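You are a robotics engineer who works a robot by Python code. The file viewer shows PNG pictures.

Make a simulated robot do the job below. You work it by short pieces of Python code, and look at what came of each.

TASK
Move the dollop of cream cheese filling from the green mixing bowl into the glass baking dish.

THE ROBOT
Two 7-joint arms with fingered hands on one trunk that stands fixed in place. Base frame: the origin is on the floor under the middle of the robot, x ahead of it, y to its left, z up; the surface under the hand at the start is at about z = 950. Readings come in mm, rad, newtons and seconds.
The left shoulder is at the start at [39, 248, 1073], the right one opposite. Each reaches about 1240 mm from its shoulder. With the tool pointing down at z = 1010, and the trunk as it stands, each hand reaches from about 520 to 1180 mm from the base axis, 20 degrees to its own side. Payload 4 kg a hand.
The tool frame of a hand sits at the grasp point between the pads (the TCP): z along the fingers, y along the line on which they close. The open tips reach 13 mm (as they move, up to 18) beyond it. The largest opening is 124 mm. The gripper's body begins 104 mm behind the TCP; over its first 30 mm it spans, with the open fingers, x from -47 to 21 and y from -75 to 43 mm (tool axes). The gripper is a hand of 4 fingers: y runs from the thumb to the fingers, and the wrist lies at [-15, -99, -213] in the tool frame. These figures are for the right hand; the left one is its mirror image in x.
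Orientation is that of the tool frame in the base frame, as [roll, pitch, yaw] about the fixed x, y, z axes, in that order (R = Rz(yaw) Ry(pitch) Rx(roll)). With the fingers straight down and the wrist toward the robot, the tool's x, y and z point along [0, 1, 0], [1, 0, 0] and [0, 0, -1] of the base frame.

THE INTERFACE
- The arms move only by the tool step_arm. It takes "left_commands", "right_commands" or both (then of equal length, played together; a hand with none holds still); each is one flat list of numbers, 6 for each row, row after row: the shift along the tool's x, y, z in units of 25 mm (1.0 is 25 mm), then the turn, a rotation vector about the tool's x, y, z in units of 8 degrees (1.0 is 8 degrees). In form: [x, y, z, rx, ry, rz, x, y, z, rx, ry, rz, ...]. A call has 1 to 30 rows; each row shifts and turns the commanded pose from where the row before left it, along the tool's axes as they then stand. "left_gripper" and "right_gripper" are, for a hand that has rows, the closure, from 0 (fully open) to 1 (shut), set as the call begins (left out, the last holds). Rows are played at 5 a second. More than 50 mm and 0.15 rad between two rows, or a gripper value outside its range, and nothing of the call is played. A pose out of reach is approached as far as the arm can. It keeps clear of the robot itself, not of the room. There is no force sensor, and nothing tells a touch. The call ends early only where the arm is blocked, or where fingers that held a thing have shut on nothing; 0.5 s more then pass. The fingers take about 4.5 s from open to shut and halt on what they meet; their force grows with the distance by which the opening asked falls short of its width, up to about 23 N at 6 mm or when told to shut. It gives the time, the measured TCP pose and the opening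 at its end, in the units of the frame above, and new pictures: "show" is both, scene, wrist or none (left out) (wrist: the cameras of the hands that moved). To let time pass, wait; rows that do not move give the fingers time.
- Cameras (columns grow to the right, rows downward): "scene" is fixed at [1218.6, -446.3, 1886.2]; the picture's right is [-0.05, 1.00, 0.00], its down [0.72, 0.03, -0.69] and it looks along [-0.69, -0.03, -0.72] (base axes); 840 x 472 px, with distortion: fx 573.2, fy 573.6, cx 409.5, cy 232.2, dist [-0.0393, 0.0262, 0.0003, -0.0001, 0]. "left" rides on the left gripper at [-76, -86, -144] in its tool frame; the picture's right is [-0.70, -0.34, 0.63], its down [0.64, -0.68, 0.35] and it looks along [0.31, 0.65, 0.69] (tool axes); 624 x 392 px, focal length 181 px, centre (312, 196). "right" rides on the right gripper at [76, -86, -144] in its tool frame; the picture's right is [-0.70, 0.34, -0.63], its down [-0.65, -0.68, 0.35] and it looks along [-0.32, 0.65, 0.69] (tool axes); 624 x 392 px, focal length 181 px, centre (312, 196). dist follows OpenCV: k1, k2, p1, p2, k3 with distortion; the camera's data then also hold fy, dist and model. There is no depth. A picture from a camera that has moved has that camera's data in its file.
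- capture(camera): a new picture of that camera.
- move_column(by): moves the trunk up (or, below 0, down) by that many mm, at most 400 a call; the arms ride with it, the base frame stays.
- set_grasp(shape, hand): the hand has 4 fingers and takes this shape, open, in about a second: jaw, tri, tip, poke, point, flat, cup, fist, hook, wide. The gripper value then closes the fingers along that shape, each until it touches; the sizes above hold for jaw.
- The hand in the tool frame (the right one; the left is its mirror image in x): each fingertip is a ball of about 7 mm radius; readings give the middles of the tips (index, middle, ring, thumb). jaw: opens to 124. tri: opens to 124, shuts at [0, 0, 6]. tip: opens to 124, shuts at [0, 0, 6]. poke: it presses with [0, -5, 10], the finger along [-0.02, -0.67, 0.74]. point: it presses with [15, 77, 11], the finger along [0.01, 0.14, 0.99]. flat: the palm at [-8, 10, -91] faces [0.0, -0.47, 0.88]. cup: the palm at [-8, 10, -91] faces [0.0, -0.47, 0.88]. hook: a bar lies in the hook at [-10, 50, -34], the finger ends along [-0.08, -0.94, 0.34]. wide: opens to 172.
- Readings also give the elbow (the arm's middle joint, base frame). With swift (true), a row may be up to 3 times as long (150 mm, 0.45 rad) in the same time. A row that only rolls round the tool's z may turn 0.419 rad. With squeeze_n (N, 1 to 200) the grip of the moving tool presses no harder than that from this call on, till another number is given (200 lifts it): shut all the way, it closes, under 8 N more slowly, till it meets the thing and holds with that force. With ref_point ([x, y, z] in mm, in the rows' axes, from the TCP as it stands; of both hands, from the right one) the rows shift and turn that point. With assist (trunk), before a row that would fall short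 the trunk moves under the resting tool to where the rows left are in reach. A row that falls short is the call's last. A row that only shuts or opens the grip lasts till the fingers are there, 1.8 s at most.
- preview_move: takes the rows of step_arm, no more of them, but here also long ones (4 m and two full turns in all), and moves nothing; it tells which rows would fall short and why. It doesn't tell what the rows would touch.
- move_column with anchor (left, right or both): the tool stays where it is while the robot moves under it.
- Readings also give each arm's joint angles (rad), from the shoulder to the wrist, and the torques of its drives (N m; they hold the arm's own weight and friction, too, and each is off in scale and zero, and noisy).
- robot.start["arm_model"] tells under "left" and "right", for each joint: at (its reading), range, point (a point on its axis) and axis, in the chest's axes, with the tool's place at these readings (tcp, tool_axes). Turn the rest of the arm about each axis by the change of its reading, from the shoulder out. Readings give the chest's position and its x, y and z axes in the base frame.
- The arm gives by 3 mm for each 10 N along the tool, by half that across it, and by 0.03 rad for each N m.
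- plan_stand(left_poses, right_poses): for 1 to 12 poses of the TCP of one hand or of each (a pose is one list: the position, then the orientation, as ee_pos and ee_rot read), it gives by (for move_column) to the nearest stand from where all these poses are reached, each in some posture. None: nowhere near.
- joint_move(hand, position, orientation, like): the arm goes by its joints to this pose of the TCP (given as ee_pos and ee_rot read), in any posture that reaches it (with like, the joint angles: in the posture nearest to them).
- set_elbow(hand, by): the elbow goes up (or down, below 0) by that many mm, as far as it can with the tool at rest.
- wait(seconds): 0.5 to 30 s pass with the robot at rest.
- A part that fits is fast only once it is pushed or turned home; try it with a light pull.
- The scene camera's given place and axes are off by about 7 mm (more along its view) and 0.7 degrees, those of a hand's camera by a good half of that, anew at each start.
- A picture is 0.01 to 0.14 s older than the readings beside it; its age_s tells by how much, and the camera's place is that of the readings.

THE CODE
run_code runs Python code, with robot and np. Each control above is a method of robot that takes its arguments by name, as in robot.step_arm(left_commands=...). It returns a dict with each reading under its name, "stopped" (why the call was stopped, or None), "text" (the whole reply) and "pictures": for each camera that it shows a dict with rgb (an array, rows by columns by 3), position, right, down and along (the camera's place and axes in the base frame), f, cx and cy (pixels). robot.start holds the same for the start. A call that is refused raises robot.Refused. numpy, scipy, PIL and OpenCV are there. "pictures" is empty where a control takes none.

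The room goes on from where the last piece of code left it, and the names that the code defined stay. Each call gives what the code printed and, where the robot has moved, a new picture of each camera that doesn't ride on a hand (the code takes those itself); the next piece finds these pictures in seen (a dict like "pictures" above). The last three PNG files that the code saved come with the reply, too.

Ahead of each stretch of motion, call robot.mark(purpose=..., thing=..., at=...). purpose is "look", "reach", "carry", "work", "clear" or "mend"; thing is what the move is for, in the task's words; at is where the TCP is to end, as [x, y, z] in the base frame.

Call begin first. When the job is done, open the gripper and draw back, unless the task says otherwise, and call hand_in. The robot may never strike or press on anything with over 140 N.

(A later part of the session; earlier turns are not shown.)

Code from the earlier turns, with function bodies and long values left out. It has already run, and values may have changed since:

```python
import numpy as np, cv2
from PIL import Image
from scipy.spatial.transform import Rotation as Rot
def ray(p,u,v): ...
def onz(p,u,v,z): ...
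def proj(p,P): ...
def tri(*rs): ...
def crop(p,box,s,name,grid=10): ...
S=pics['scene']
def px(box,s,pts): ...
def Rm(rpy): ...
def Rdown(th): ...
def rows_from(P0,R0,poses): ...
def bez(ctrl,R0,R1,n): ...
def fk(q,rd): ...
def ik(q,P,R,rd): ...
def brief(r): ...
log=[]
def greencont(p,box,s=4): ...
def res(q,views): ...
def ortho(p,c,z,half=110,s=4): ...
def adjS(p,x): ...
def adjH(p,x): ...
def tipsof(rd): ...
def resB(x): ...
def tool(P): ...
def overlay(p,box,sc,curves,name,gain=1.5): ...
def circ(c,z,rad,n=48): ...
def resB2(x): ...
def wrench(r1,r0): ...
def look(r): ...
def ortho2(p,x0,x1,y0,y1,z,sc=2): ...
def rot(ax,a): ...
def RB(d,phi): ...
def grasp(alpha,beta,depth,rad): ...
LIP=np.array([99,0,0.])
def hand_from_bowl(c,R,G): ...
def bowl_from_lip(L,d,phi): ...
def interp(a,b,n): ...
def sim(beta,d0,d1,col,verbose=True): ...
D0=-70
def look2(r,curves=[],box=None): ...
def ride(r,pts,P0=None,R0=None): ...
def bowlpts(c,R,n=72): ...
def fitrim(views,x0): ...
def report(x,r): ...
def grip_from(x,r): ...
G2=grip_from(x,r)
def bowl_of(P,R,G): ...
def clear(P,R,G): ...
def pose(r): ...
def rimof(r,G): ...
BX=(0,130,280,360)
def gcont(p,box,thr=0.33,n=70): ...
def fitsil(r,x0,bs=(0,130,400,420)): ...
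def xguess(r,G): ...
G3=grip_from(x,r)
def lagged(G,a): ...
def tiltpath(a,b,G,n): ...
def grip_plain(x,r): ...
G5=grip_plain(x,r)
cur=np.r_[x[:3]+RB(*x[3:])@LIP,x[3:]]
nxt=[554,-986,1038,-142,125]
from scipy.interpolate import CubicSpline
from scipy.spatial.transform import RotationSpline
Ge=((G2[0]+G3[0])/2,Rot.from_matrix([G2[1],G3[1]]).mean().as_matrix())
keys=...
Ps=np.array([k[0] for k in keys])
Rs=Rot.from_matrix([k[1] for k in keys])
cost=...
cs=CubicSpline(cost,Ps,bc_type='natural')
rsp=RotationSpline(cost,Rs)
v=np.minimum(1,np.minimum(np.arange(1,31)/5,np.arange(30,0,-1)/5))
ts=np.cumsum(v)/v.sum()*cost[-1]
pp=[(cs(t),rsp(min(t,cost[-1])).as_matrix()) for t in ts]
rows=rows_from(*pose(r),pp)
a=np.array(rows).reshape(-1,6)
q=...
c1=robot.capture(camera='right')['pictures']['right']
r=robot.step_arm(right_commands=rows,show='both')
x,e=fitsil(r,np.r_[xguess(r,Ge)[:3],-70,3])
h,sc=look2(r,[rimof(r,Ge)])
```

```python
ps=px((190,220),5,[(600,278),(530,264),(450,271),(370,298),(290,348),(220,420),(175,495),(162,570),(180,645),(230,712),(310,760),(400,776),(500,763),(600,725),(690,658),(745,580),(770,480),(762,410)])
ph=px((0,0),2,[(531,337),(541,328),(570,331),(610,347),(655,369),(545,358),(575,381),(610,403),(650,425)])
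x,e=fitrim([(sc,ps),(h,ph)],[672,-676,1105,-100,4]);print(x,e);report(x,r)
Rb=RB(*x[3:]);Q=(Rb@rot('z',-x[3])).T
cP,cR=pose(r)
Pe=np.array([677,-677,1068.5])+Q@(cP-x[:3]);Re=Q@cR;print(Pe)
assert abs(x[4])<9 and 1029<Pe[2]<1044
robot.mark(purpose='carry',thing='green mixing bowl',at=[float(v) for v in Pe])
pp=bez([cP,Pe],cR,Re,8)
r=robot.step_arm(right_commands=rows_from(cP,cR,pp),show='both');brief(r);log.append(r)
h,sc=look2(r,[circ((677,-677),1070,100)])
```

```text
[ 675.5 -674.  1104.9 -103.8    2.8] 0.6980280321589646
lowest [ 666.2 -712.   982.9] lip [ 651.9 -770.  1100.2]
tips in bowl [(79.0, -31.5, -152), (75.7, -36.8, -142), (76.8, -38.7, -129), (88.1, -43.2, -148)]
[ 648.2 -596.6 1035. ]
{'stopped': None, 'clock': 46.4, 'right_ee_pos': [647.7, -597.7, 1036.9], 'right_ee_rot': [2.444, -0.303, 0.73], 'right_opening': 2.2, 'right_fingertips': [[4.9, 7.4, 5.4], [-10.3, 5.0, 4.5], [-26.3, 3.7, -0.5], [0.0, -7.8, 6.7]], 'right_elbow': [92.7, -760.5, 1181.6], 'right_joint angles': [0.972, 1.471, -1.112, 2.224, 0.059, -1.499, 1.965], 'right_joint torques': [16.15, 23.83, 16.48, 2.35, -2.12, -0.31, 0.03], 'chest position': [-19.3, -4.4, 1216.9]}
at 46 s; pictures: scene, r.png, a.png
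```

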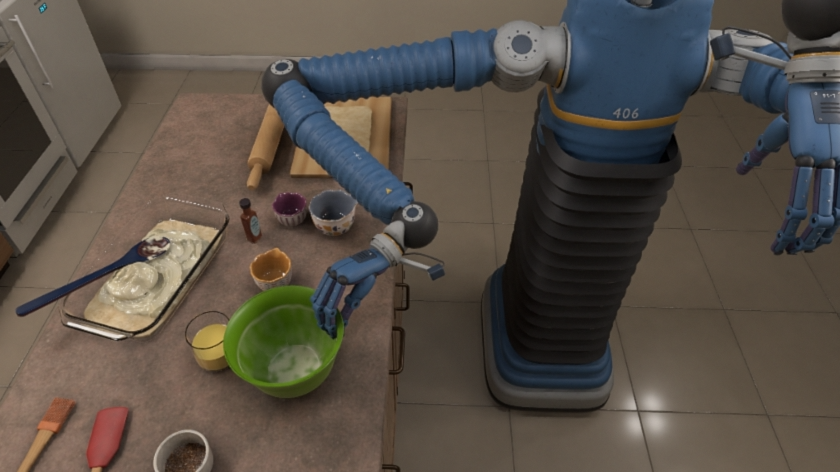

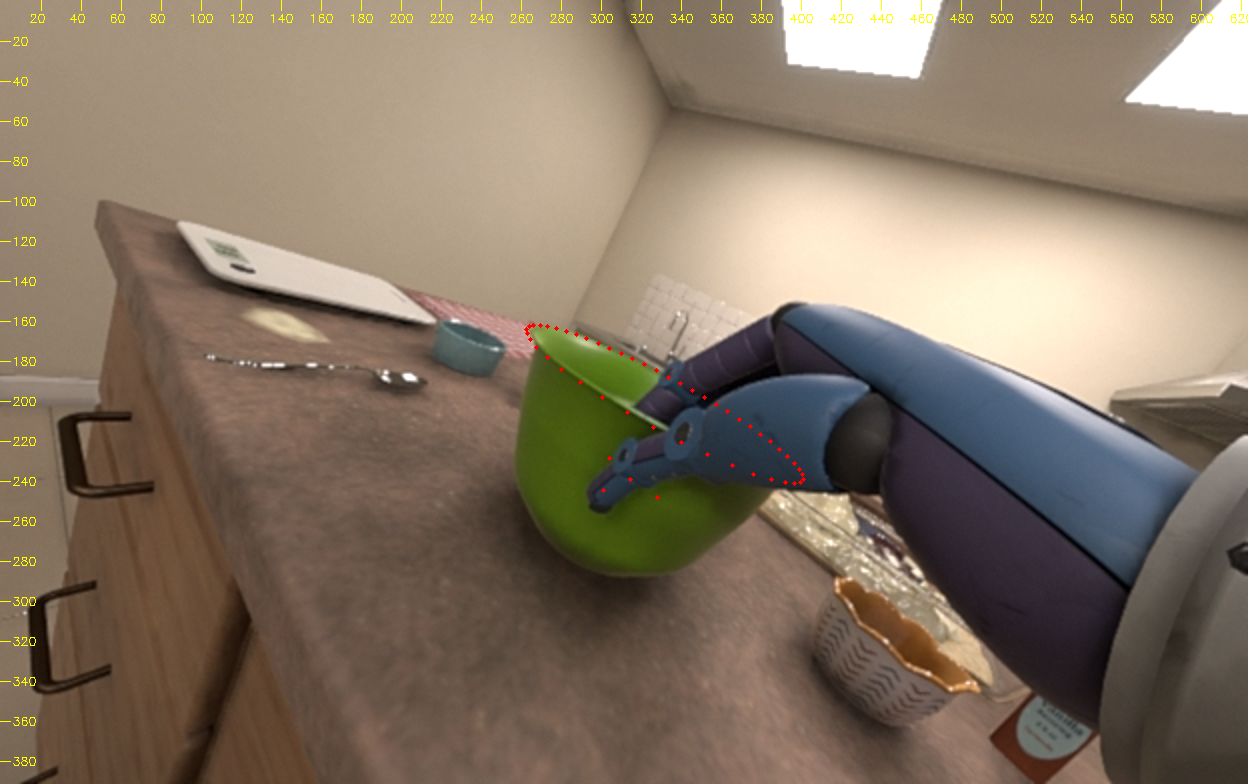

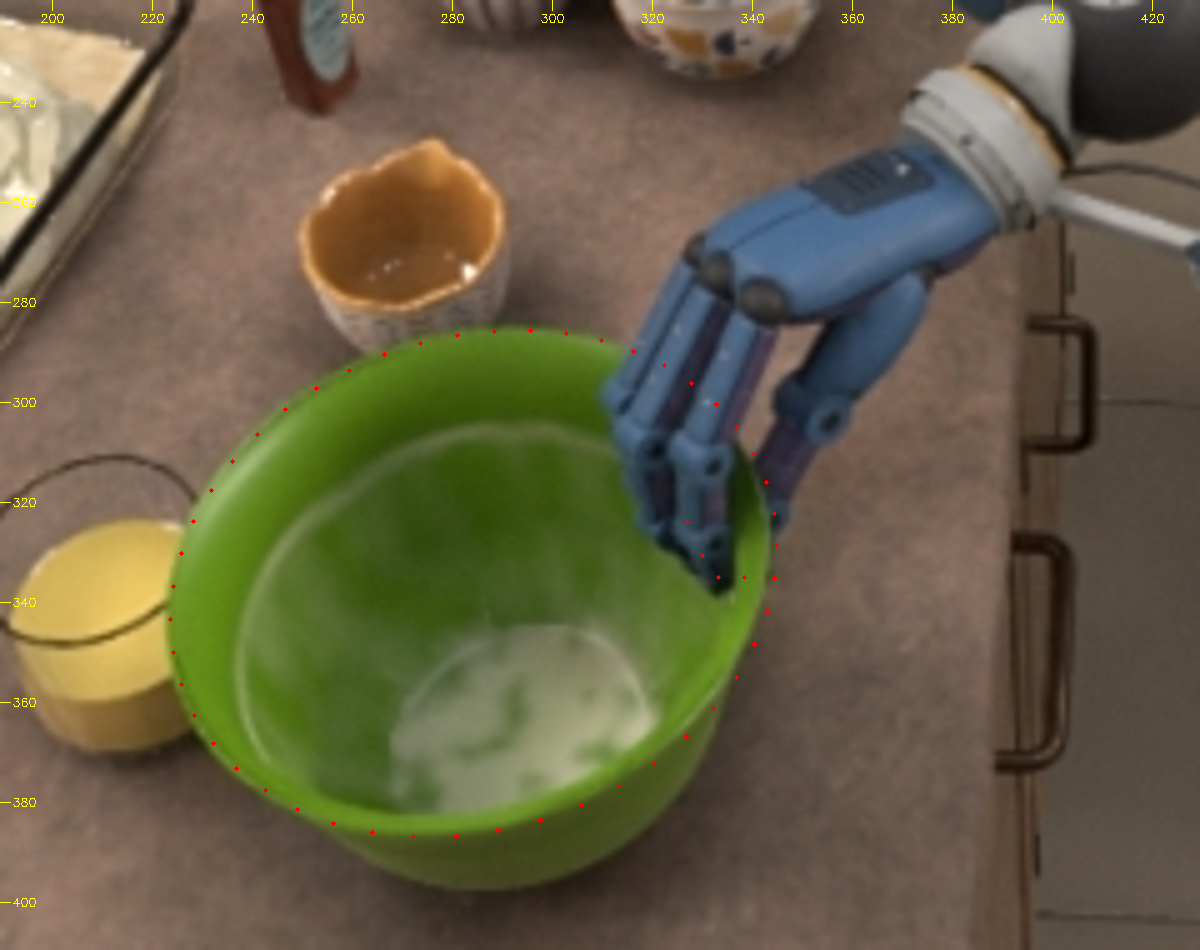

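```python
cP,cR=pose(r)
r=robot.step_arm(right_commands=rows_from(cP,cR,[(cP+[0,0,-3],cR)]));brief(r)
cP,cR=pose(r)
out=RB(D0,0)@np.array([-np.sin(np.radians(24)),0,np.cos(np.radians(24))])
Pe=cP+out*170+[-25,0,15]
robot.mark(purpose='clear',thing='green mixing bowl',at=[float(v) for v in Pe])
pp=[(cP,cR)]*6+bez([cP,cP+out*110,Pe],cR,cR,13)
r=robot.step_arm(right_commands=rows_from(cP,cR,pp),right_gripper=0.0,show='both');brief(r);log.append(r)
box=(0,170,380,420)
Image.fromarray(np.vstack([crop(p,box,3,None,grid=20) for p in (S,r['pictures']['scene'])])).save('a.png')
crop(r['pictures']['right'],(0,0,624,392),2,'r.png',grid=0);
```

```text
{'stopped': None, 'clock': 46.8, 'right_ee_pos': [648.8, -596.2, 1033.7], 'right_ee_rot': [2.442, -0.303, 0.73], 'right_opening': 2.1, 'right_fingertips': [[4.9, 7.4, 5.4], [-10.3, 5.0, 4.5], [-26.3, 3.7, -0.5], [0.0, -7.8, 6.7]], 'right_elbow': [93.4, -761.6, 1185.0], 'right_joint angles': [0.969, 1.468, -1.114, 2.224, 0.054, -1.501, 1.967], 'right_joint torques': [14.89, 23.98, 15.05, 2.39, -1.45, -0.32, 0.04], 'chest position': [-19.3, -4.3, 1216.9]}
{'stopped': None, 'clock': 53.9, 'right_ee_pos': [599.6, -532.8, 1203.9], 'right_ee_rot': [2.439, -0.302, 0.73], 'right_opening': 120.8, 'right_fingertips': [[8.0, 69.1, 4.9], [-9.6, 67.1, 4.8], [-25.8, 68.6, -0.7], [-0.2, -68.6, 1.2]], 'right_elbow': [113.5, -757.5, 1201.5], 'right_joint angles': [1.201, 1.438, -0.949, 2.388, 0.311, -1.752, 1.721], 'right_joint torques': [15.03, 14.46, 14.06, -1.38, -1.45, -0.01, 0.09], 'chest position': [-18.7, -3.6, 1220.5]}
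at 54 s; pictures: scene, a.png, r.png
```

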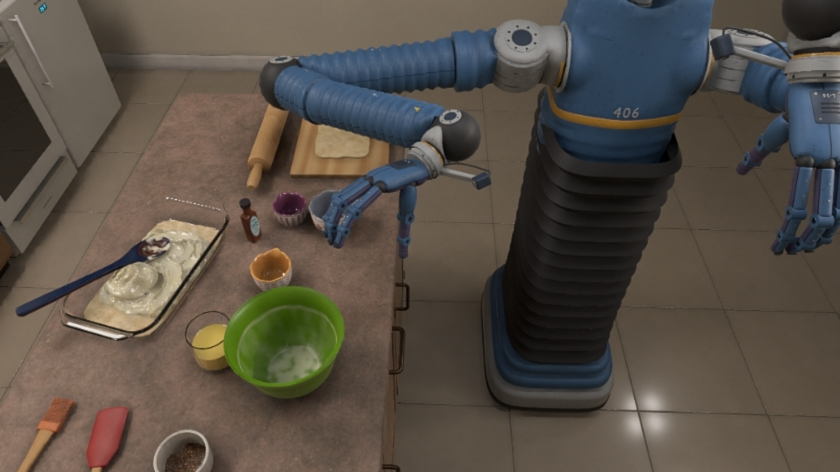

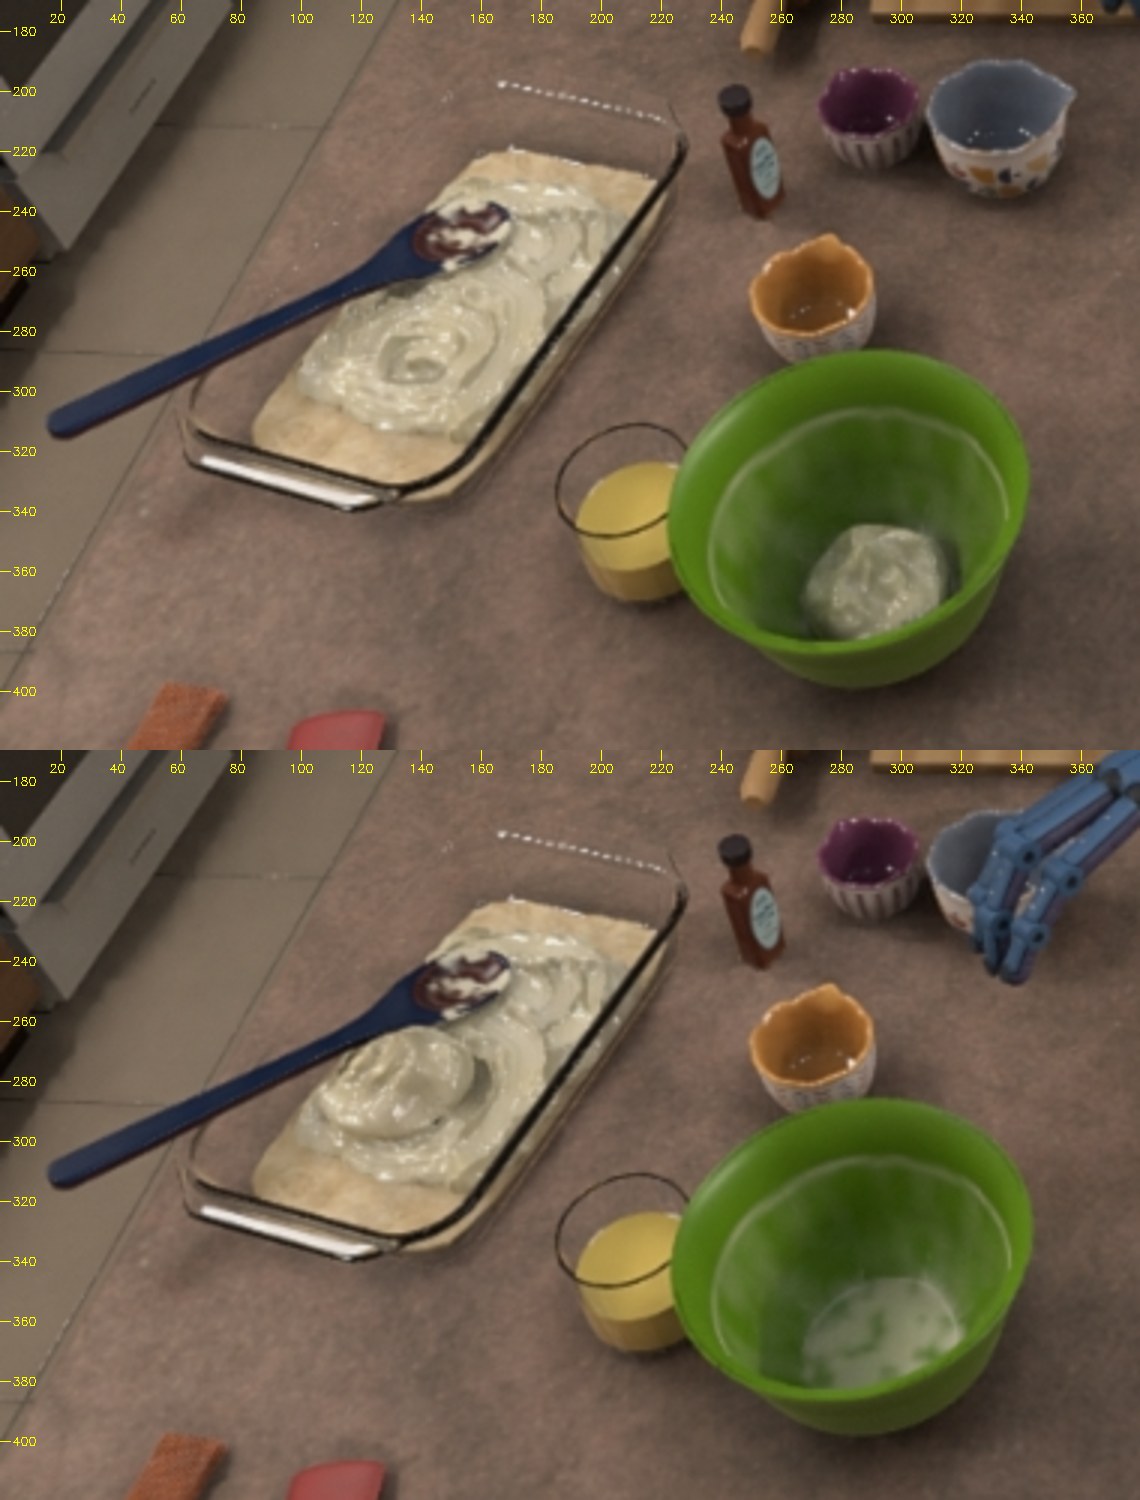

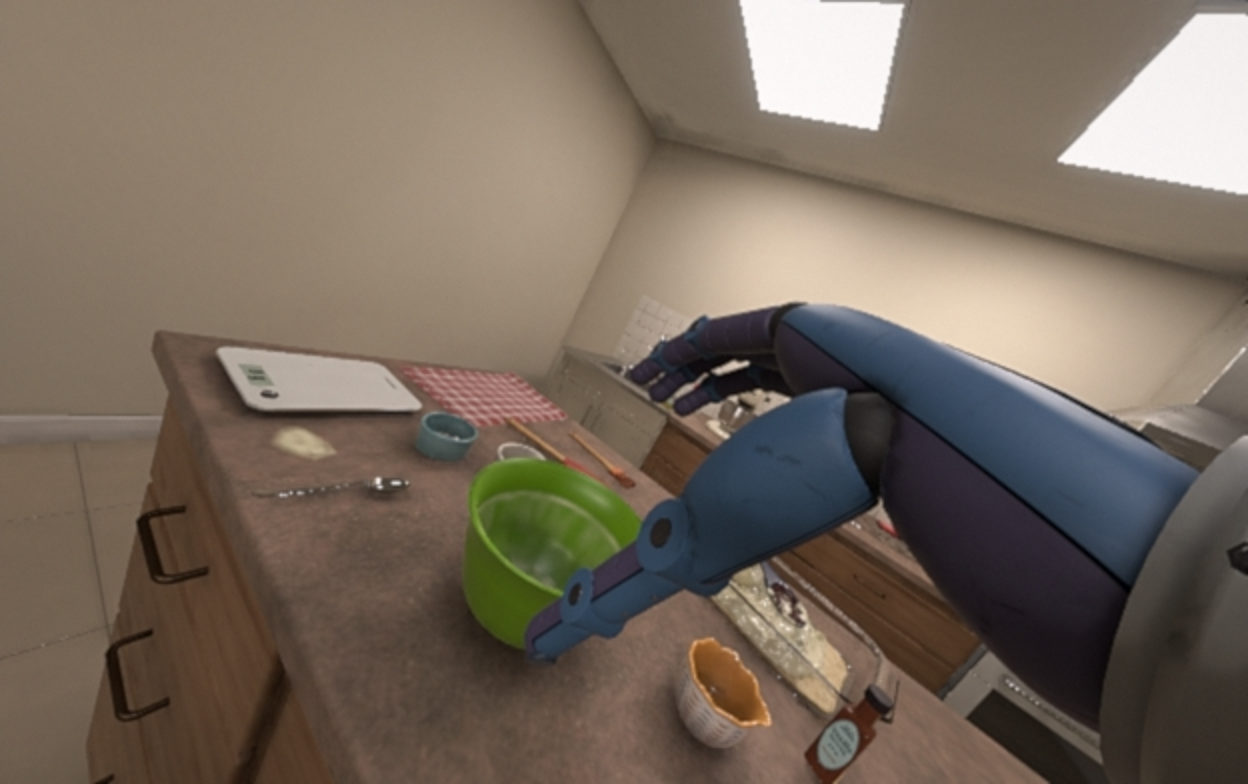

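Request:
hand_in()

```text
Handed in.
```

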